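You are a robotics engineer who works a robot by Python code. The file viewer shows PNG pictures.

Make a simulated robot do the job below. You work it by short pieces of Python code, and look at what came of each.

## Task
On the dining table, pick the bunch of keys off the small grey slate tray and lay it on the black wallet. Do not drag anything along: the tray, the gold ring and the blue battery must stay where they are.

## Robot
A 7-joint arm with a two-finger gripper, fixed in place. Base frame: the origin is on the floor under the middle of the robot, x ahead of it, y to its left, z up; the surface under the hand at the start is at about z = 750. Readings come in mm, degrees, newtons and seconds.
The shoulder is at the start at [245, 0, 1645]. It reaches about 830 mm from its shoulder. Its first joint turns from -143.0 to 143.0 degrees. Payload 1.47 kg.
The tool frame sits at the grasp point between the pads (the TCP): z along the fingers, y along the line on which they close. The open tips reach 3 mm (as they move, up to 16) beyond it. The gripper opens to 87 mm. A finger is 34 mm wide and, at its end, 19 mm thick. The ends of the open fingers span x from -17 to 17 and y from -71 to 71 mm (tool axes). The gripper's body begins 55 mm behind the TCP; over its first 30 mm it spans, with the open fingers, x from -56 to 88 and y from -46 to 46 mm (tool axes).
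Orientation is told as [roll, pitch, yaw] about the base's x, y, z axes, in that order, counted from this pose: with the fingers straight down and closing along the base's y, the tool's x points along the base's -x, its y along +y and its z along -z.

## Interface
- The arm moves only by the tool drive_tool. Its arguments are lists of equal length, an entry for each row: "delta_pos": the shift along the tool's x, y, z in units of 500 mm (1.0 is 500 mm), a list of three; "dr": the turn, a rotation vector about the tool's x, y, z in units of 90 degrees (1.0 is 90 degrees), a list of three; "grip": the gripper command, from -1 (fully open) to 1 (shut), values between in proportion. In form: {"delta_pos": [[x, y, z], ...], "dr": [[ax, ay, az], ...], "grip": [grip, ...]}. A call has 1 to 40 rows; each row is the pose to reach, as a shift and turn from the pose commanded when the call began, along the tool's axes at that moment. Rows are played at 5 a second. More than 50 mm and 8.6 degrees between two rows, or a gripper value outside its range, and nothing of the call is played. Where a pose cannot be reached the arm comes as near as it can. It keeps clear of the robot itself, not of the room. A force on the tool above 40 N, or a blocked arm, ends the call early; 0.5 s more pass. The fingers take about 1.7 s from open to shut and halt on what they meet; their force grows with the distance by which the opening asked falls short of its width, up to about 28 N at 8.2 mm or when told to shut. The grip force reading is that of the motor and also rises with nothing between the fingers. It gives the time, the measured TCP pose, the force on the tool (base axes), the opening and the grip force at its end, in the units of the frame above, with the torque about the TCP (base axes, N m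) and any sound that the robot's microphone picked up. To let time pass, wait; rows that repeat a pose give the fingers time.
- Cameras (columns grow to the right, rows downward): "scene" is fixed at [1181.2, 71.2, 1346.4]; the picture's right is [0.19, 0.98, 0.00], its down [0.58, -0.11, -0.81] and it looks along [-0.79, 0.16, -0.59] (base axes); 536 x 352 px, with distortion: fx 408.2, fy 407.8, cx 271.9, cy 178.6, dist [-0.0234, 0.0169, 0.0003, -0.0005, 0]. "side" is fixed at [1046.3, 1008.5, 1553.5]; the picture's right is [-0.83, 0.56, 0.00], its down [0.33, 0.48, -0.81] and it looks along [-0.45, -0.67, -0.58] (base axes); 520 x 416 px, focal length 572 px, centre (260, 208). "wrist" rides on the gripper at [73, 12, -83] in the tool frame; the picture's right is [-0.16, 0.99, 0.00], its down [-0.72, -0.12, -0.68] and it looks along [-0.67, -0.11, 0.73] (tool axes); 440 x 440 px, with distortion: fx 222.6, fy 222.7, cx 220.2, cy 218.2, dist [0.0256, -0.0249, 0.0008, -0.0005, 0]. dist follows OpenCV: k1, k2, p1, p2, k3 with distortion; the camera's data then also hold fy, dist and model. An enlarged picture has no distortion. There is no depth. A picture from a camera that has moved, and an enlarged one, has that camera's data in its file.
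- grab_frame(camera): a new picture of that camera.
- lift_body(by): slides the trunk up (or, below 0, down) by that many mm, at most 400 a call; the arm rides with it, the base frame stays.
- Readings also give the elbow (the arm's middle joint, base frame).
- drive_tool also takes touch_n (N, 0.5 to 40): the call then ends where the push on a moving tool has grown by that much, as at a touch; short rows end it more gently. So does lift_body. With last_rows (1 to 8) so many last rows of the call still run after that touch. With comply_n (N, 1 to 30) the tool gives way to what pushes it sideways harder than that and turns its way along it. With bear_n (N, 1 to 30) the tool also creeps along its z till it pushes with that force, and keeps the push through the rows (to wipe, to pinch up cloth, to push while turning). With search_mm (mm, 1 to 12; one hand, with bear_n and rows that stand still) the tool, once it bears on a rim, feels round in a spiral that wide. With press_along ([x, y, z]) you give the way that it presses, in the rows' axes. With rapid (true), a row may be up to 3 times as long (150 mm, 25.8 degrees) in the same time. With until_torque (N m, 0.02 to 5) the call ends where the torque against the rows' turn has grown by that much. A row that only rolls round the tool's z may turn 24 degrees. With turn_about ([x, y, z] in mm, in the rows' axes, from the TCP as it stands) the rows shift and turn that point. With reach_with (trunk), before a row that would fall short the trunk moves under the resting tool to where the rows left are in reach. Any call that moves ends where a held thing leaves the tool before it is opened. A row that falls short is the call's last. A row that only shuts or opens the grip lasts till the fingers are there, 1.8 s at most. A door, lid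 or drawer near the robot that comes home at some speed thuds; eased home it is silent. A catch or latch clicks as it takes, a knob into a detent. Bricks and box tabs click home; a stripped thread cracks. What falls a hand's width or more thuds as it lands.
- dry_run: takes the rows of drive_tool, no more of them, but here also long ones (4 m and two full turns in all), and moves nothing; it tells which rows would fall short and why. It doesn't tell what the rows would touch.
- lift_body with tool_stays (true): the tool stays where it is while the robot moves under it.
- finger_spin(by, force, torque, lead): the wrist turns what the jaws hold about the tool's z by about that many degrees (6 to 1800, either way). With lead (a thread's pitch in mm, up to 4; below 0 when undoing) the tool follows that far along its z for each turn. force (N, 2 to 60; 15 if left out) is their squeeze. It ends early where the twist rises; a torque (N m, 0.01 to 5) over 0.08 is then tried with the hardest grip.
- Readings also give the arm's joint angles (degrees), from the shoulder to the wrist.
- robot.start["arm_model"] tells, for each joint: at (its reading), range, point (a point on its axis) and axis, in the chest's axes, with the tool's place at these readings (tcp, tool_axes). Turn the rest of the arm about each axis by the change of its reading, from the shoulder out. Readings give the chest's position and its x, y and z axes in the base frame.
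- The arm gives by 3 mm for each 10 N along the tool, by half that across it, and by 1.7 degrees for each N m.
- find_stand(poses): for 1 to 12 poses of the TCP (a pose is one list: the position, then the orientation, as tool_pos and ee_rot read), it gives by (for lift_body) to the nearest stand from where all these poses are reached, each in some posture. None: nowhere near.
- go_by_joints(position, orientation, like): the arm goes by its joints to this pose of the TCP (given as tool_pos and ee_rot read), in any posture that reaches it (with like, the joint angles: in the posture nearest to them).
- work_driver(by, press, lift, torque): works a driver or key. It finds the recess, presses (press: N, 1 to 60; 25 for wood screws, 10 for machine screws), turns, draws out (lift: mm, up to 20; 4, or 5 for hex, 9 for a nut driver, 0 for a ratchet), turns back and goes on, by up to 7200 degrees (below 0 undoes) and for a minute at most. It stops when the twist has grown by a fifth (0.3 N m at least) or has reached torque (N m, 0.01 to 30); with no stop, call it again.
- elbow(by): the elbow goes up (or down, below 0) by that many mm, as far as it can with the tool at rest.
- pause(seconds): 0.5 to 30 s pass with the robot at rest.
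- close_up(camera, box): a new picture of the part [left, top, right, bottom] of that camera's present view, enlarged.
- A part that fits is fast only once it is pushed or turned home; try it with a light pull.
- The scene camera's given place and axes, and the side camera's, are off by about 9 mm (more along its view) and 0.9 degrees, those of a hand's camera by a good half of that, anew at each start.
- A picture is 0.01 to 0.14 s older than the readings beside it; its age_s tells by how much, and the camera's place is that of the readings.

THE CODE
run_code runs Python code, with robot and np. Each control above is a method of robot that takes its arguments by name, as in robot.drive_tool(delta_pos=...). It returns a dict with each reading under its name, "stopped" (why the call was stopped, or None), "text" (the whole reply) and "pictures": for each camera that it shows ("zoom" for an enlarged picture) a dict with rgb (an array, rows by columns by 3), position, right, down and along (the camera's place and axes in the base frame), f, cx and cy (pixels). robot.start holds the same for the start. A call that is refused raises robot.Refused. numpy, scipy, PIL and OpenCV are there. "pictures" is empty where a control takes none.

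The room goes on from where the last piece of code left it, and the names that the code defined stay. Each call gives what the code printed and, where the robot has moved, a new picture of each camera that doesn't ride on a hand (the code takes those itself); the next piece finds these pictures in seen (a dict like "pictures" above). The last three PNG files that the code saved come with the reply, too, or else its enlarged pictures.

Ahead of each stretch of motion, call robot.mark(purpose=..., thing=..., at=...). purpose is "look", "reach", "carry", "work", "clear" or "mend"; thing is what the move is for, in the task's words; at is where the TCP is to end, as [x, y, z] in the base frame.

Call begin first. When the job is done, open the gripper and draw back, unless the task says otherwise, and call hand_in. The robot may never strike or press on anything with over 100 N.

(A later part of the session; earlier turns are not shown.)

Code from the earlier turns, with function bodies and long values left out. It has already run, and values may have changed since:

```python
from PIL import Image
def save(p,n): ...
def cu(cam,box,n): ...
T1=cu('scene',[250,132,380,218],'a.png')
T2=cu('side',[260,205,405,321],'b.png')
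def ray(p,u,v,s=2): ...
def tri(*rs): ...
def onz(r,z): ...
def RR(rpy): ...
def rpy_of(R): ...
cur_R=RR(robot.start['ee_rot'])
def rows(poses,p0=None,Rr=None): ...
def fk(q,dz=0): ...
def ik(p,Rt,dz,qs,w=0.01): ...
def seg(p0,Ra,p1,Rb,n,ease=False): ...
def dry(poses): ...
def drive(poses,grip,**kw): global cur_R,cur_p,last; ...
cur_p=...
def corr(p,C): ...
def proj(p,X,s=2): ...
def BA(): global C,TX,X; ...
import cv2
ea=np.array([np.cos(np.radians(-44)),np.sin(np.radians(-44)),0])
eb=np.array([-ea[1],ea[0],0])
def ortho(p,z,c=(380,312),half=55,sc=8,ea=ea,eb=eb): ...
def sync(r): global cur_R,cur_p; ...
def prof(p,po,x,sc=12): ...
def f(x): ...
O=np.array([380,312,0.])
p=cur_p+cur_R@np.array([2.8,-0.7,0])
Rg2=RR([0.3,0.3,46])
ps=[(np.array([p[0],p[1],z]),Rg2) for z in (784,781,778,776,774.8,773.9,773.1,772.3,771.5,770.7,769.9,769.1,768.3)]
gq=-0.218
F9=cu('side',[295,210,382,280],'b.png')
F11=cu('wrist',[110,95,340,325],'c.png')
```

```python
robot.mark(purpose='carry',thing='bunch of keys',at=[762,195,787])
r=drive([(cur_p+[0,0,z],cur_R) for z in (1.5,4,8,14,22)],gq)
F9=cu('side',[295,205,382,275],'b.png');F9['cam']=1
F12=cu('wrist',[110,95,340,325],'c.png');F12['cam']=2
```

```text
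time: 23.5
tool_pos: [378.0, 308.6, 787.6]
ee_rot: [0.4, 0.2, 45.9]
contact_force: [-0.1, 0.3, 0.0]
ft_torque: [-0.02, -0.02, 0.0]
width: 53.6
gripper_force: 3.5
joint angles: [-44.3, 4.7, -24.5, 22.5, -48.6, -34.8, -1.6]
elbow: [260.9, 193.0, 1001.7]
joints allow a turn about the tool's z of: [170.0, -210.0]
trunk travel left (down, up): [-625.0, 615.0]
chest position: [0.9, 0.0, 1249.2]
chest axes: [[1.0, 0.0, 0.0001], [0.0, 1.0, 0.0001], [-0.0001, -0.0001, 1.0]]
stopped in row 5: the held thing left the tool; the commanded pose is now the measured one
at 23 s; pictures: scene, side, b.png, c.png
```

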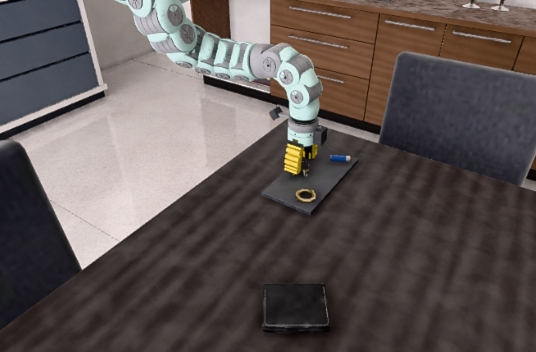

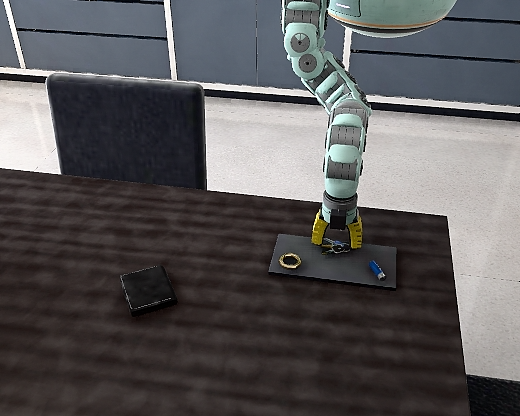

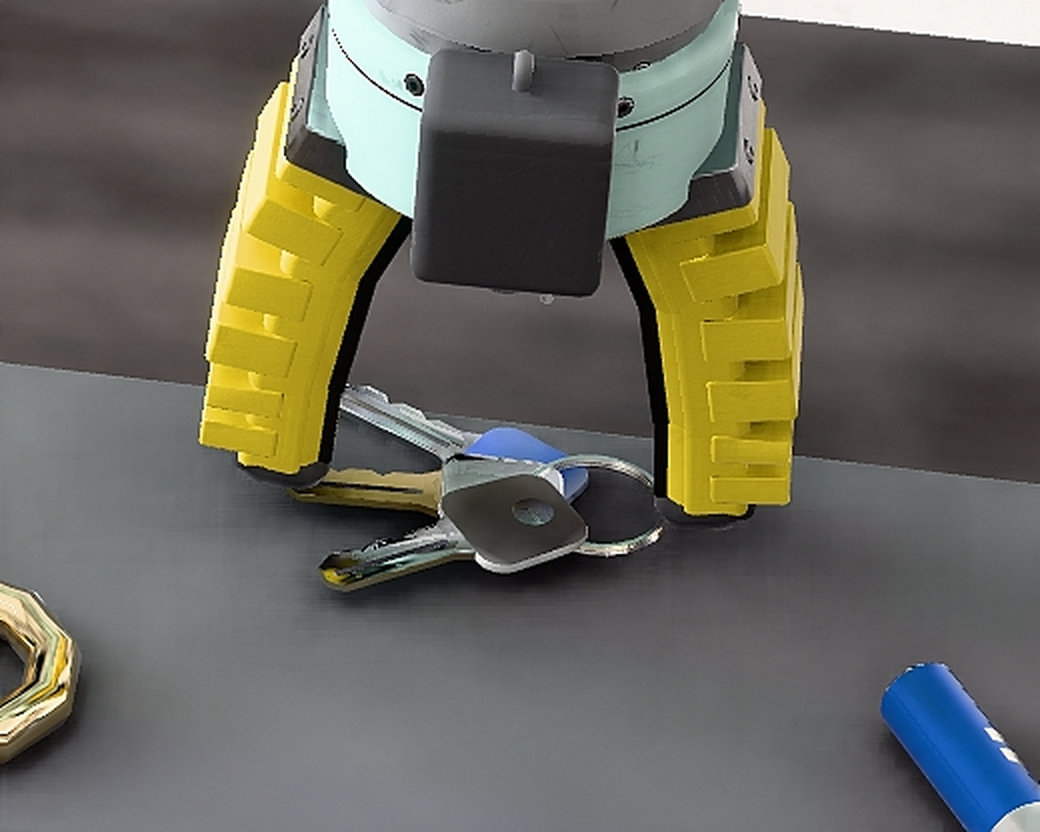

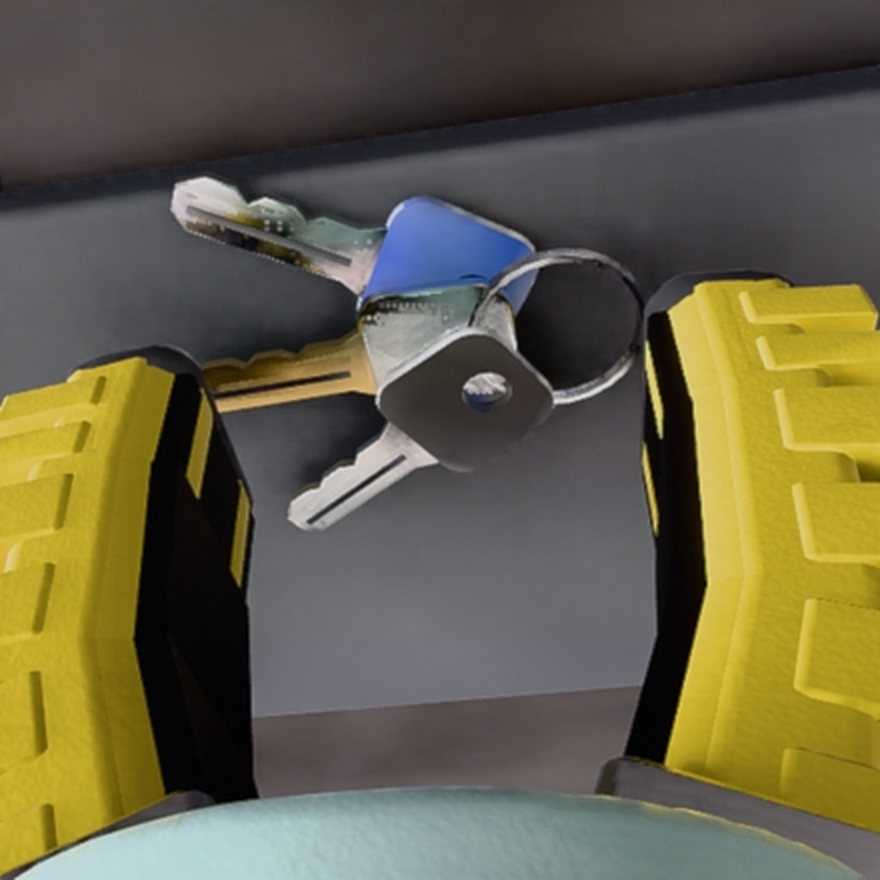

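```python
zt=767.9
g1=onz(ray(corr(F12,C),405,456),zt);g2=onz(ray(corr(F12,C),309,521),zt);h=onz(ray(corr(F12,C),486,392),767.8)
print(g1,g2,h,np.degrees(np.arctan2(*(g2-g1)[[1,0]])))
print(tri(ray(corr(F12,C),486,392),ray(corr(F9,C),533,511)))
ang=np.arctan2(*(g2-g1)[[1,0]]);es=np.array([np.cos(ang),np.sin(ang),0]);et=np.array([-es[1],es[0],0])
Image.fromarray(ortho(F12,zt,c=h+es*20,ea=es,eb=et)).save('a.png')
Image.fromarray(ortho(F12,765.2,c=h+es*20,ea=es,eb=et)).save('b.png')
pose6=(np.array(r['tool_pos']),RR(r['ee_rot']))
def prof(p,po,x,sc=8,H=62):
    ys=np.arange(-H*sc,H*sc)/sc;zs=np.arange(-25*sc,22*sc)/sc
    Y,Z=np.meshgrid(ys,zs);P=np.stack([np.full_like(Y,x),Y,Z],-1)@po[1].T+po[0]
    uv,_=proj(corr(p,C),P,1);im=cv2.remap(p['rgb'],uv[...,0].astype('f4'),uv[...,1].astype('f4'),cv2.INTER_CUBIC)
    im=(255*(im/255.)**.65).astype('u1')
    for t in range(-60,61,10):
        k=int((t+H)*sc);cv2.line(im,(k,0),(k,999),(0,200,0),1);cv2.putText(im,str(t),(k+2,12),0,.4,(255,0,0))
    for t in range(-20,25,5):
        k=int((t+25)*sc);cv2.line(im,(0,k),(1999,k),(0,200,0),1);cv2.putText(im,str(t),(2,k-2),0,.4,(255,0,0))
    return im
Image.fromarray(prof(F9,pose6,-14)).save('c.png')
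```

```text
[393.3 314.1 767.9] [415.2 310.  767.9] [375.7 316.2 767.8] -10.60385825987142
(array([375.7, 316.5, 767.4]), [0.2, 0.2])
at 23 s; pictures: a.png, b.png, c.png
```

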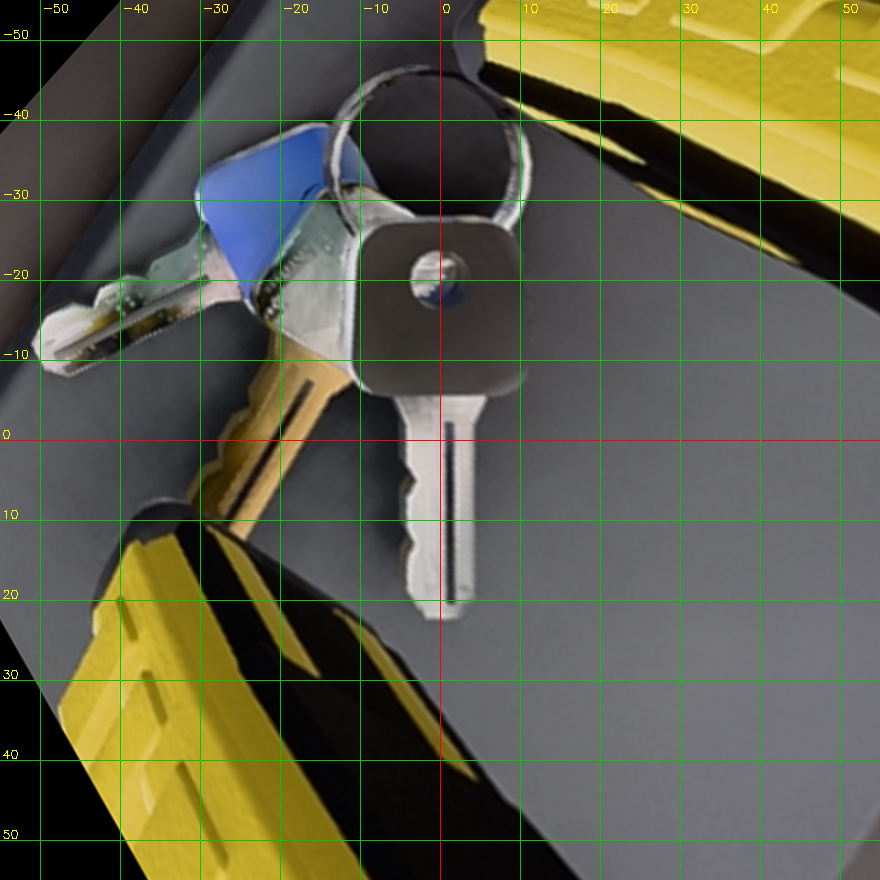

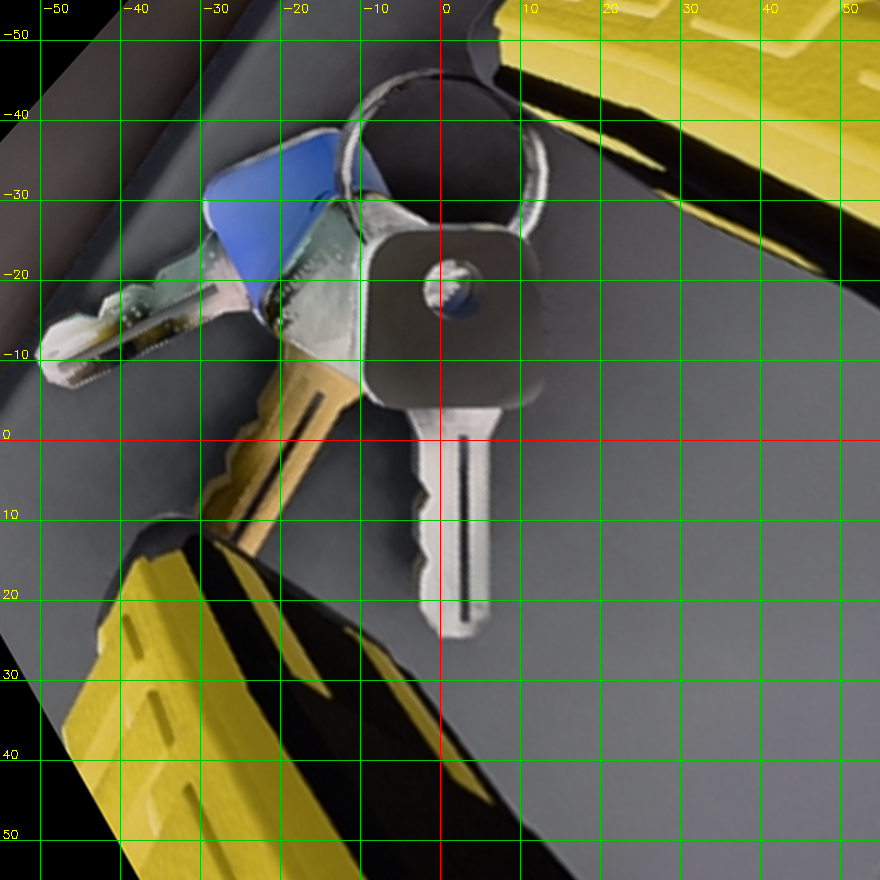

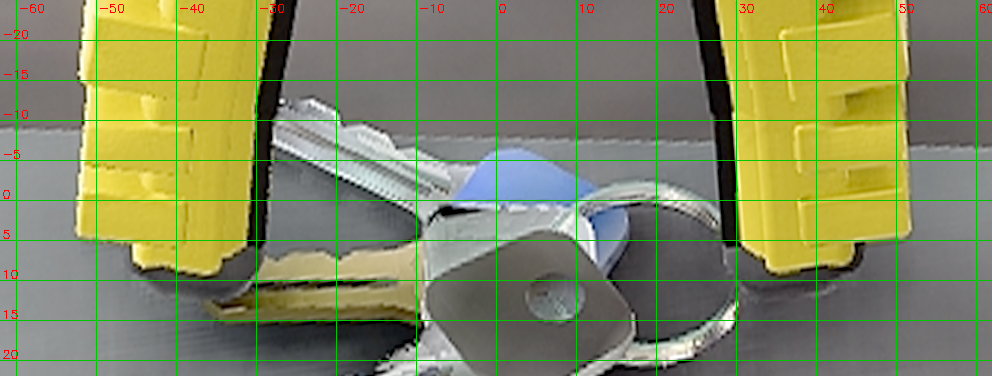

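```python
Ol=h+es*20
yaw3=np.degrees(ang)
G3=Ol+es*23+et*1.5;G3[2]=777
Rg3=RR([0,0,yaw3]);print(G3)
robot.mark(purpose='mend',thing='bunch of keys',at=G3.tolist())
ps=seg(cur_p,cur_R,[G3[0],G3[1],788],Rg3,8)
ps=[(p+[0,0,4*np.sin(np.pi*(i+1)/8)],R) for i,(p,R) in enumerate(ps)]
t=dry(ps+[(G3-[0,0,4],Rg3)]);print(t)
if t.startswith('every'):
    r=drive(ps,[0,.25,.5,.7,.7,.7,.7,.7])
    pose7=(np.array(r['tool_pos']),RR(r['ee_rot']))
    F8=cu('scene',[258,137,348,196],'a.png');F8['cam']=0
    F9=cu('side',[285,210,372,280],'b.png');F9['cam']=1
    F13=cu('wrist',[130,60,330,260],'c.png');F13['cam']=2
```

```text
[418.2 309.8 777. ]
every row is in reach
time: 25.5
tool_pos: [418.0, 308.6, 787.8]
ee_rot: [0.2, 0.2, -10.9]
contact_force: [0.5, 0.0, -0.3]
ft_torque: [0.02, 0.02, -0.01]
width: 14.6
gripper_force: 5.1
joint angles: [-32.8, 5.9, -26.0, 19.8, -49.6, -33.6, 52.4]
elbow: [296.3, 200.1, 1011.6]
joints allow a turn about the tool's z of: [120.0, -250.0]
trunk travel left (down, up): [-625.0, 615.0]
chest position: [0.9, -0.1, 1249.2]
chest axes: [[1.0, 0.0, 0.0001], [0.0, 1.0, 0.0], [-0.0001, 0.0, 1.0]]
at 25 s; pictures: scene, side, a.png, b.png, c.png
```

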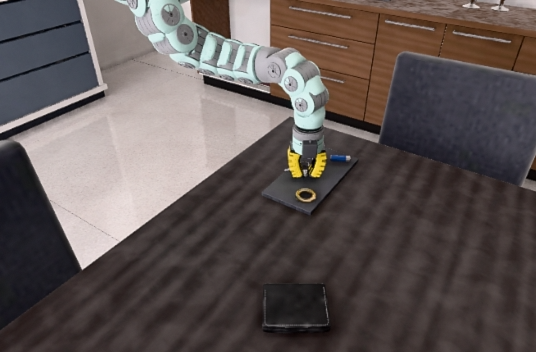

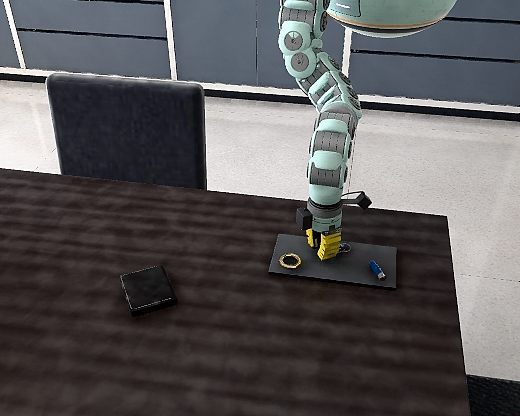

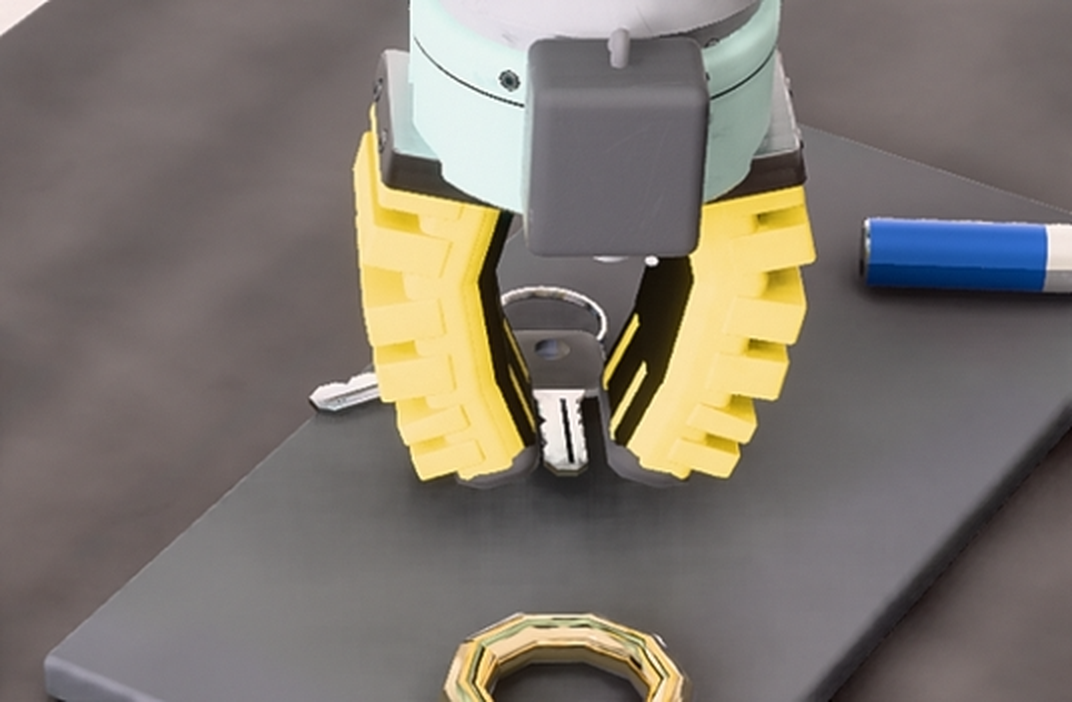

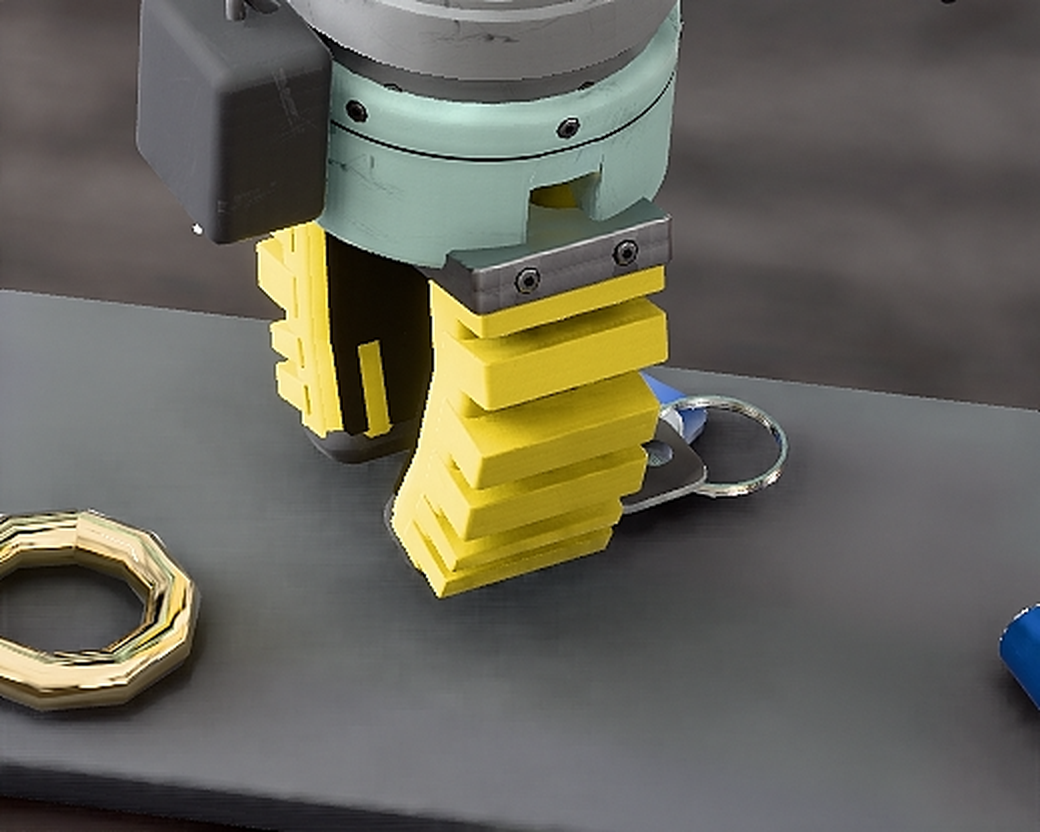

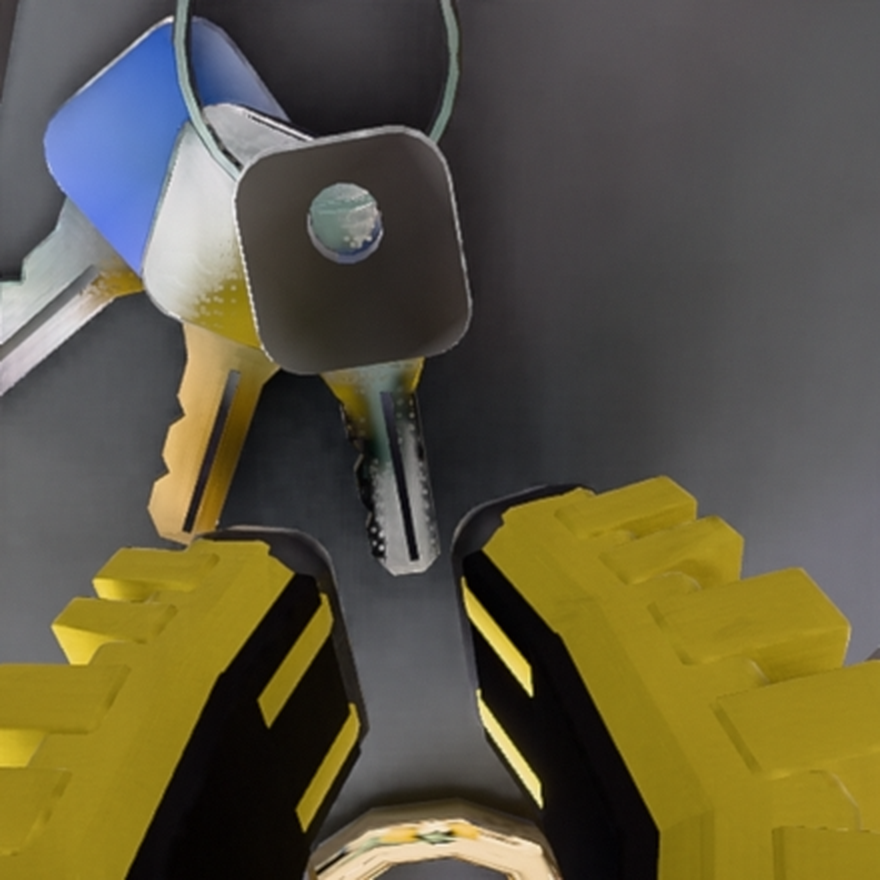

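```python
for nm,uv,z in (('silver tip',(408,574),zt),('silver L',(370,545),zt),('silver R',(439,548),zt),('silver L root',(341,403),zt),('silver R root',(417,395),zt),('gold corner',(217,527),765.4),('gold edge',(240,455),765.4),('gold tip',(172,542),765.4)):
    P=onz(ray(corr(F13,C),*uv),z);print(nm,P,pose7[1].T@(P-pose7[0]))
def ontoolx(p,uv,x,po):
    o,d=ray(corr(p,C),*uv);o=po[1].T@(o-po[0]);d=po[1].T@d;return o+d*(x-o[0])/d[0]
for uv,x in (((326,603),8.6),((467,589),8.6),((356,714),-8.6),((480,702),-8.6),((264,712),8.6),((532,680),8.6)):print(ontoolx(F13,uv,x,pose7))
Image.fromarray(np.vstack([prof(F13,pose7,14,sc=12,H=42),prof(F8,pose7,-14,sc=12,H=42)])).save('a.png')
```

```text
silver tip [416.1 309.3 767.9] [ 1.9  0.3 19.9]
silver L [410.4 306.3 767.9] [ 7.  -3.8 19.9]
silver R [413.7 314.2 767.9] [ 5.2  4.6 19.9]
silver L root [391.7 309.9 767.9] [26.  -3.8 20. ]
silver R root [393.6 318.1 767.9] [25.7  4.6 20. ]
gold corner [403.1 288.7 765.4] [ 10.8 -22.4  22.4]
gold edge [394.9 295.7 765.4] [ 20.2 -17.1  22.4]
gold tip [403.2 282.3 765.4] [  9.5 -28.7  22.3]
[ 8.6 -8.3  7.1]
[8.6 7.8 6.6]
[-8.6 -7.9  6.4]
[-8.6  7.6  6.1]
[  8.6 -13.9  -9.8]
[ 8.6 13.4 -9.4]
at 25 s; pictures: a.png
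```

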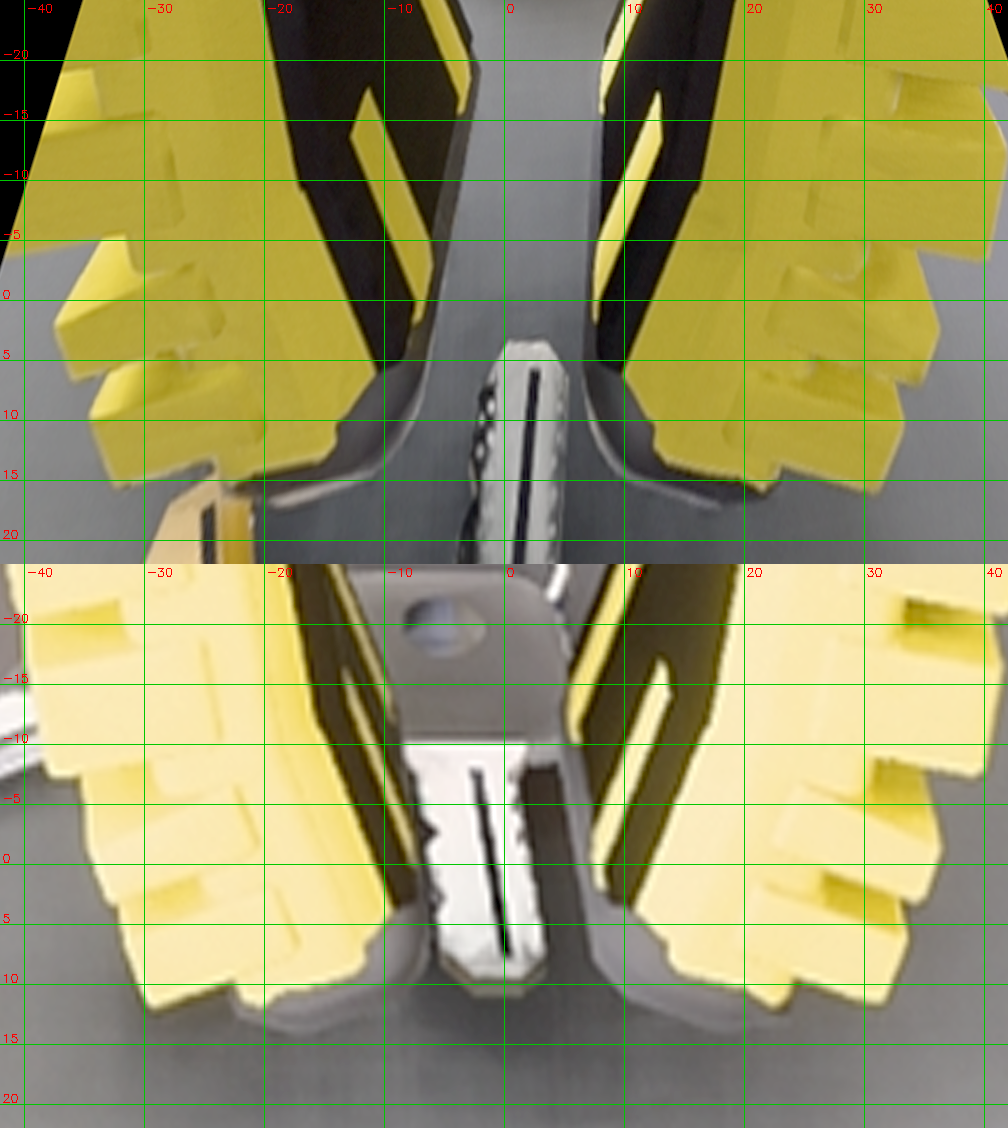

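```python
F14=robot.close_up(camera='wrist',box=[70,0,290,220])['pictures']['zoom'];F14['cam']=2
Image.fromarray(ortho(F14,763.5)).save('a.png');Image.fromarray(ortho(F14,768)).save('b.png');Image.fromarray(ortho(F14,761.2)).save('c.png')
for k in('c1','c4'):print(k,(X[k]-O)@ea,(X[k]-O)@eb)
o,d=ray(corr(T1,C),497,679);tt=((X['c2']-o)[:2]@d[:2])/(d[:2]@d[:2]);print('tray foot',o+tt*d)
o,d=ray(corr(T2,C),974,619);tt=((X['c3']-o)[:2]@d[:2])/(d[:2]@d[:2]);print('tray foot',o+tt*d)
```

```text
c1 130.91308568229374 -34.46144586797866
c4 -126.05417299826358 -29.699969028377346
tray foot [540.2 287.8 753.8]
tray foot [357.3 469.  752.5]
at 25 s; pictures: a.png, b.png, c.png
```

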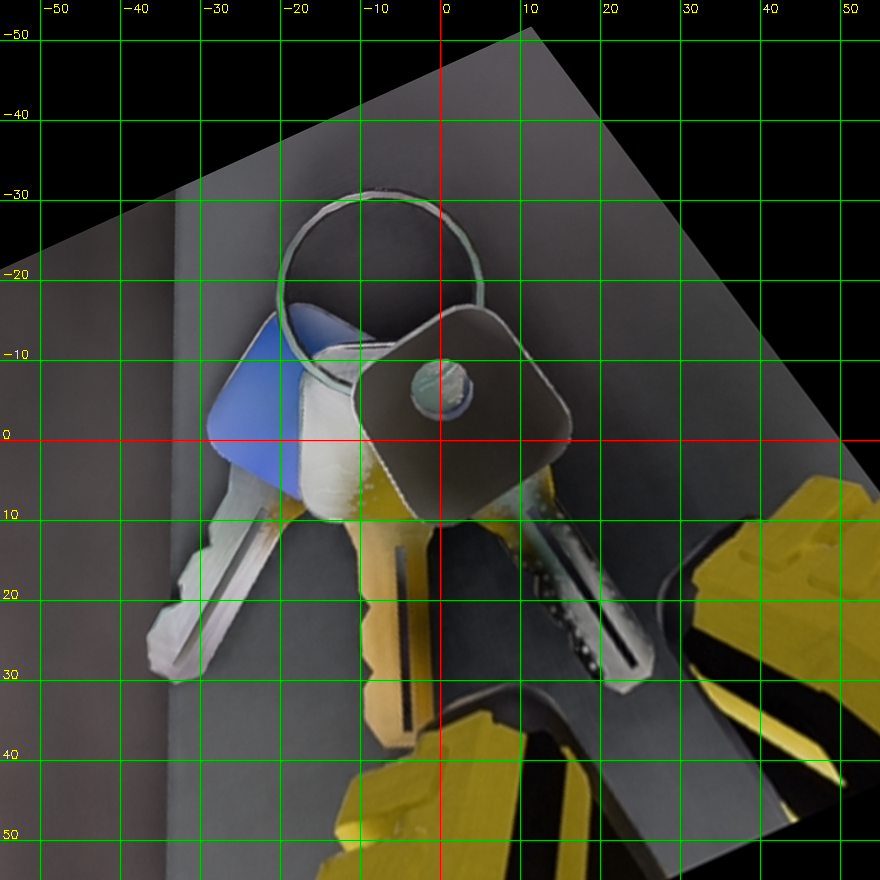

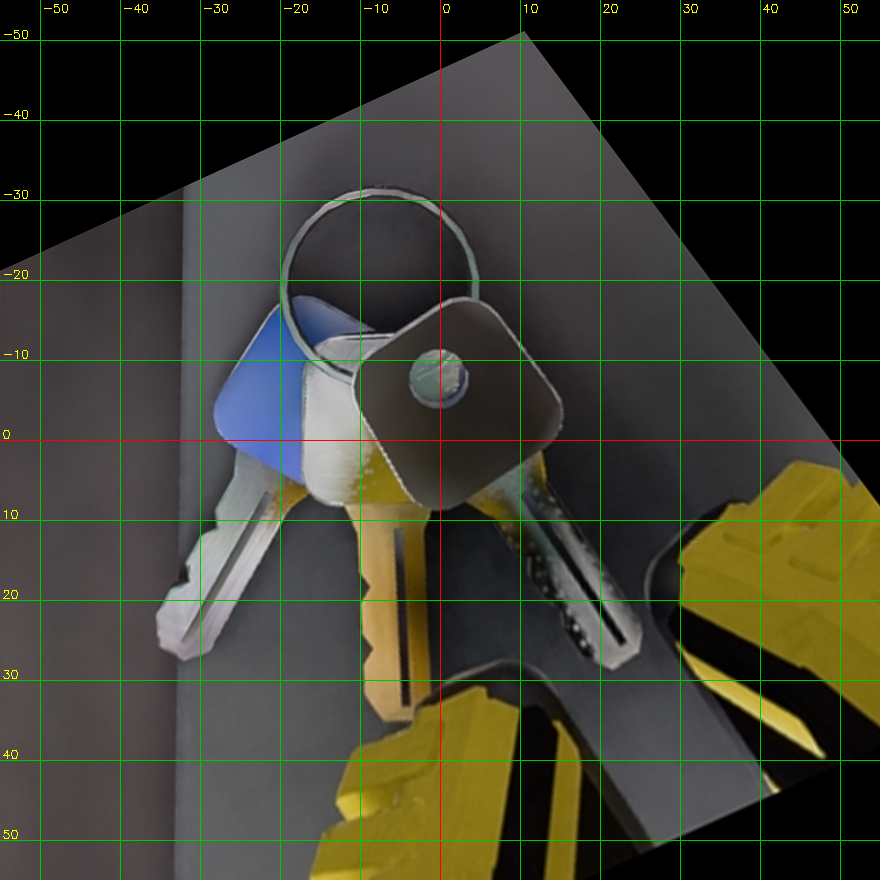

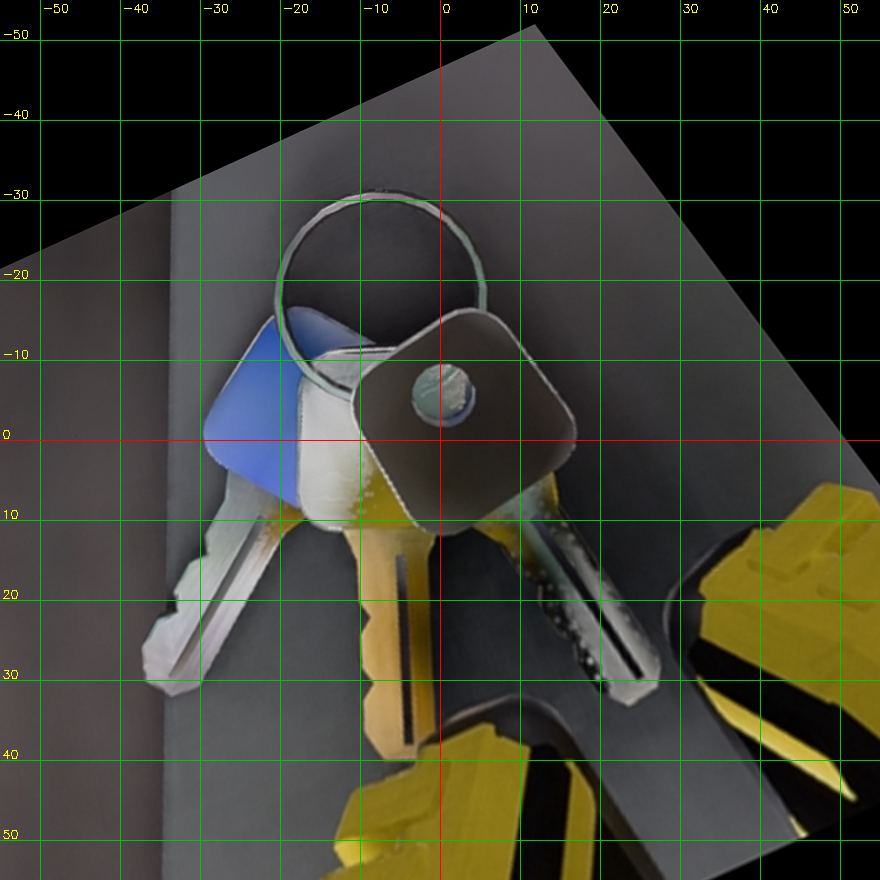

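```python
G4=O+ea*(-4)+eb*(-15);G4[2]=773.9
Rg4=RR([6,0,-44]);print(G4)
robot.mark(purpose='mend',thing='bunch of keys',at=G4.tolist())
ps=seg(cur_p,cur_R,[G4[0],G4[1],784],Rg4,7)
ps=[(p+[0,0,7*np.sin(np.pi*(i+1)/7)],R) for i,(p,R) in enumerate(ps)]
t=dry(ps+[(G4-[0,0,2],Rg4),(G4+[0,0,50],Rg4)]);print(t)
if t.startswith('every'):
    r=drive(ps,[.45,.15,-.15,-.37,-.37,-.37,-.37])
    pose8=(np.array(r['tool_pos']),RR(r['ee_rot']))
    F8=cu('scene',[250,132,340,191],'a.png');F8['cam']=0
    F15=cu('wrist',[120,90,340,310],'c.png');F15['cam']=2
```

```text
[366.7 304.  773.9]
every row is in reach
time: 27.3
tool_pos: [365.3, 303.3, 785.1]
ee_rot: [5.8, -0.1, -44.1]
contact_force: [0.3, 0.3, -0.6]
ft_torque: [0.0, 0.02, -0.03]
width: 60.3
gripper_force: 2.8
joint angles: [-46.2, 1.9, -28.8, 24.1, -58.0, -31.1, 84.9]
elbow: [230.0, 182.3, 1005.7]
joints allow a turn about the tool's z of: [90.0, -310.0]
trunk travel left (down, up): [-625.0, 615.0]
chest position: [1.0, -0.1, 1249.5]
chest axes: [[1.0, 0.0, 0.0001], [0.0, 1.0, 0.0001], [-0.0001, -0.0001, 1.0]]
at 27 s; pictures: scene, side, a.png, c.png
```

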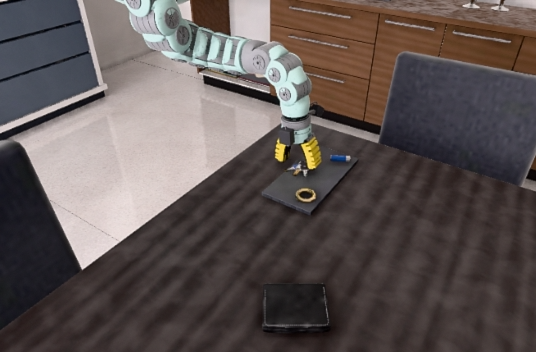

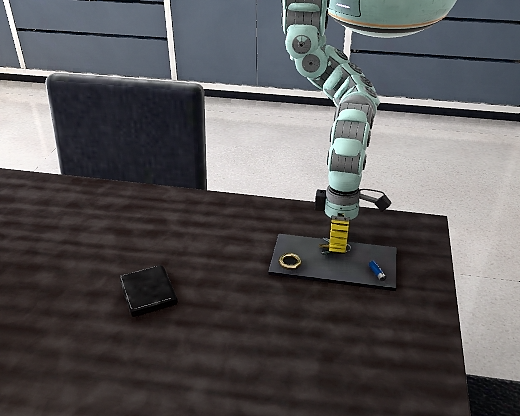

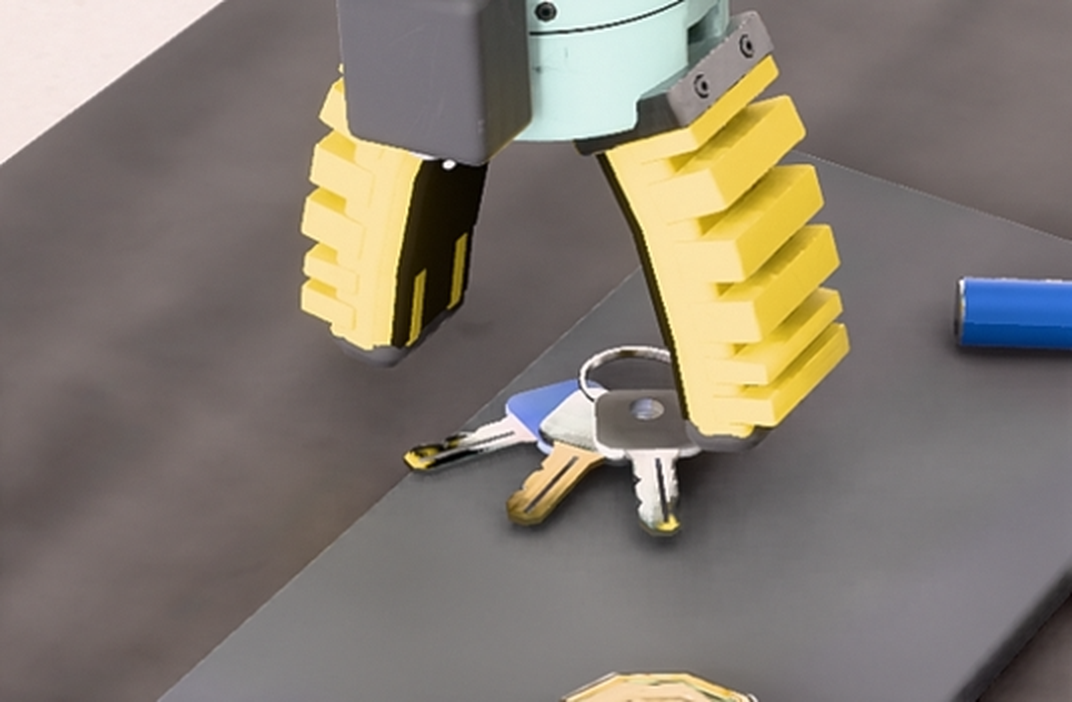

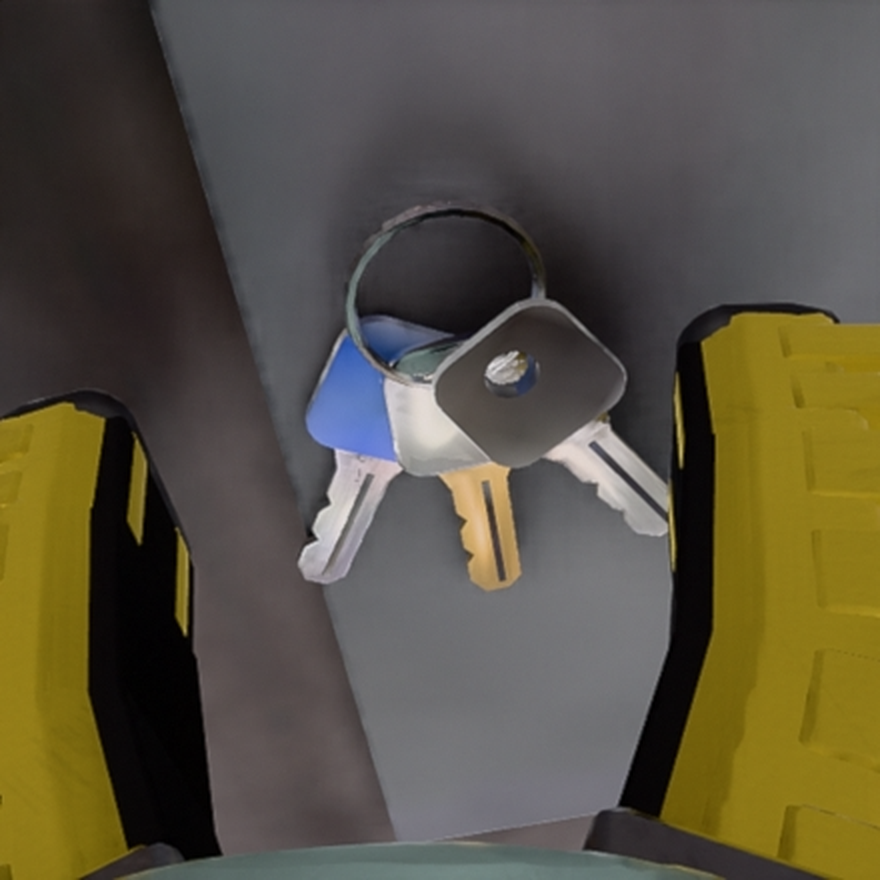

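```python
pf=pose8[0].copy();pf[2]=773.9
for nm,uv,z in (('blue',(307,420),763.5),('silver',(626,378),768),('edge',(270,410),761.2),('edge',(240,305),761.2),('edge',(300,515),761.2)):
    P=onz(ray(corr(F15,C),*uv),z);print(nm,P,round((P-O)@eb,1),pose8[1].T@(P-pf))
for uv,x in (((139,443),8.6),((677,382),8.6),((182,536),-8.6),((671,492),-8.6)):print(ontoolx(F15,uv,x,pose8))
print((pose8[0]-O)@eb,(pose8[0]-O)@ea)
```

```text
blue [357.5 292.4 763.5] -29.7 [ -2.  -14.2   9. ]
silver [388.  324.6 768. ] 14.6 [-1.5 30.3  9. ]
edge [353.1 289.7 761.2] -34.7 [ -0.7 -19.4  10.8]
edge [341.1 301.8 761.2] -34.4 [ 16.4 -19.1  10.8]
edge [367.8 274.9 761.2] -35.2 [-21.5 -19.8  10.8]
[  8.6 -33.1   5.5]
[ 8.6 31.9  4.5]
[ -8.6 -33.4   6.3]
[-8.6 32.1  4.3]
-16.469734308693507 -4.530767241984896
at 27 s; pictures: none, as the robot has not moved
```

```python
p=cur_p+eb*1.3
ps=[(p+[0,0,-dz],Rg4) for dz in (2.5,6,9,11)]
r=drive(ps,-0.37,touch_n=3.0)
pose8=(np.array(r['tool_pos']),RR(r['ee_rot']));print((pose8[0]-O)@eb,(pose8[0]-O)@ea)
F8=cu('scene',[250,132,340,191],'a.png');F8['cam']=0
F15=cu('wrist',[120,90,340,310],'c.png');F15['cam']=2
```

```text
time: 28.5
tool_pos: [365.6, 303.9, 773.9]
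ee_rot: [5.7, -0.1, -44.0]
contact_force: [0.6, 0.7, 0.2]
ft_torque: [-0.03, 0.0, 0.02]
width: 60.3
gripper_force: 3.7
joint angles: [-44.1, 1.8, -28.4, 23.1, -56.7, -30.2, 86.1]
elbow: [229.8, 179.9, 999.6]
joints allow a turn about the tool's z of: [90.0, -310.0]
trunk travel left (down, up): [-625.0, 615.0]
chest position: [0.9, -0.1, 1249.5]
chest axes: [[1.0, 0.0, 0.0], [0.0, 1.0, 0.0], [0.0, 0.0, 1.0]]
-15.829732917352636 -4.7317603241586665
at 28 s; pictures: scene, side, a.png, c.png
```

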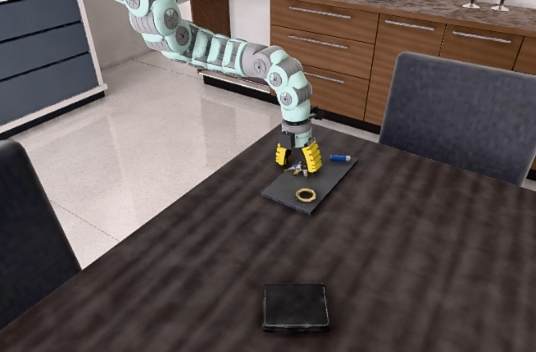

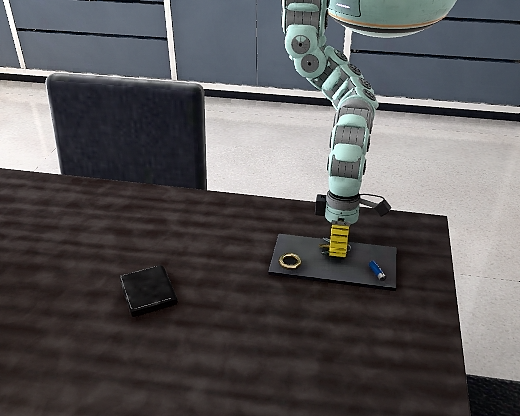

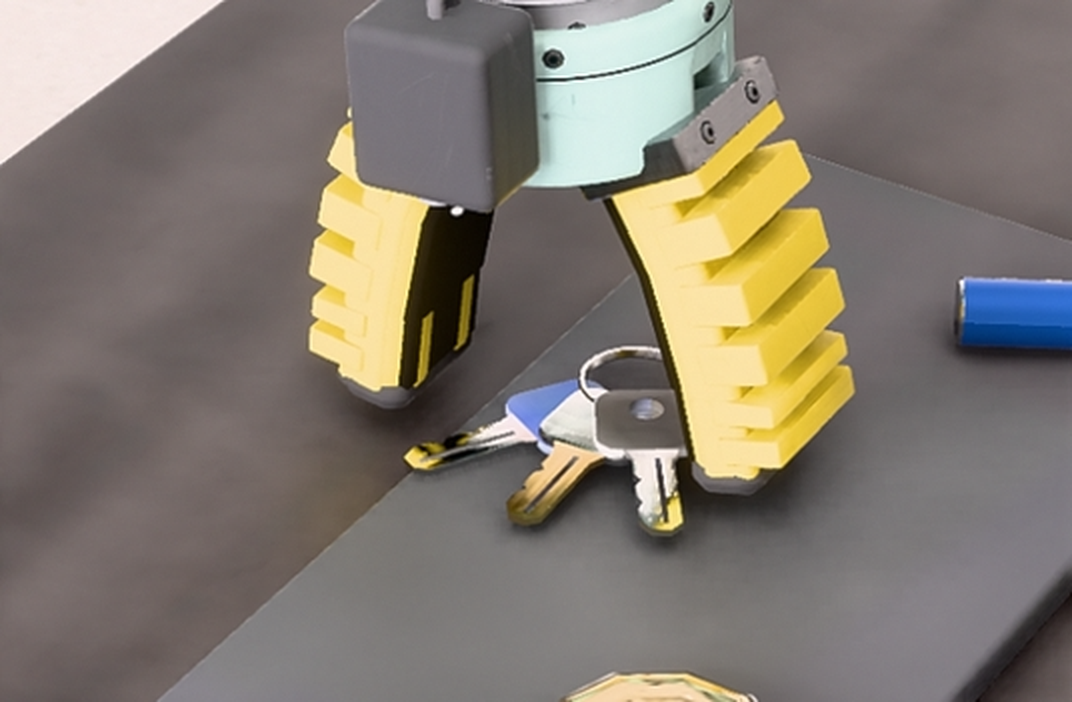

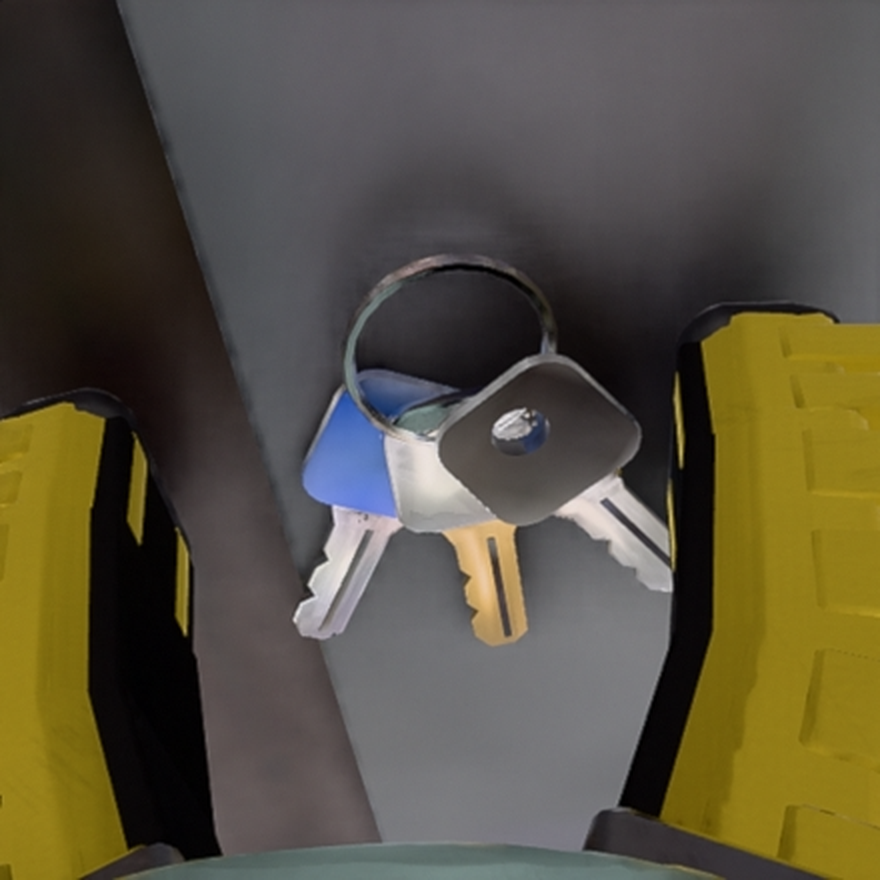

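```python
ws=[59.5,56.4,53.3,50.2,47.1,44.0,40.9,37.8,37.8]
dz=[-1.8,-1.8,-1.8,-1.4,-1.0,-.7,-.4,-.3,-.3]
gq=1-2*37.8/87
r=drive([(cur_p+[0,0,z],Rg4) for z in dz],[1-2*w/87 for w in ws])
pose9=(np.array(r['tool_pos']),RR(r['ee_rot']))
F8=cu('scene',[250,132,340,191],'a.png');F8['cam']=0
F15=cu('wrist',[120,90,340,310],'c.png');F15['cam']=2
```

```text
time: 31.0
tool_pos: [366.5, 304.4, 773.5]
ee_rot: [6.0, -0.1, -44.0]
contact_force: [0.6, 0.0, 0.5]
ft_torque: [0.02, 0.02, 0.0]
width: 40.8
gripper_force: 9.6
joint angles: [-44.1, 1.7, -28.4, 23.1, -56.7, -30.2, 86.0]
elbow: [232.1, 176.3, 1002.4]
joints allow a turn about the tool's z of: [90.0, -310.0]
trunk travel left (down, up): [-625.0, 615.0]
chest position: [1.0, -0.1, 1249.5]
chest axes: [[1.0, 0.0, 0.0002], [0.0, 1.0, 0.0], [-0.0002, 0.0, 1.0]]
at 31 s; pictures: scene, side, a.png, c.png
```

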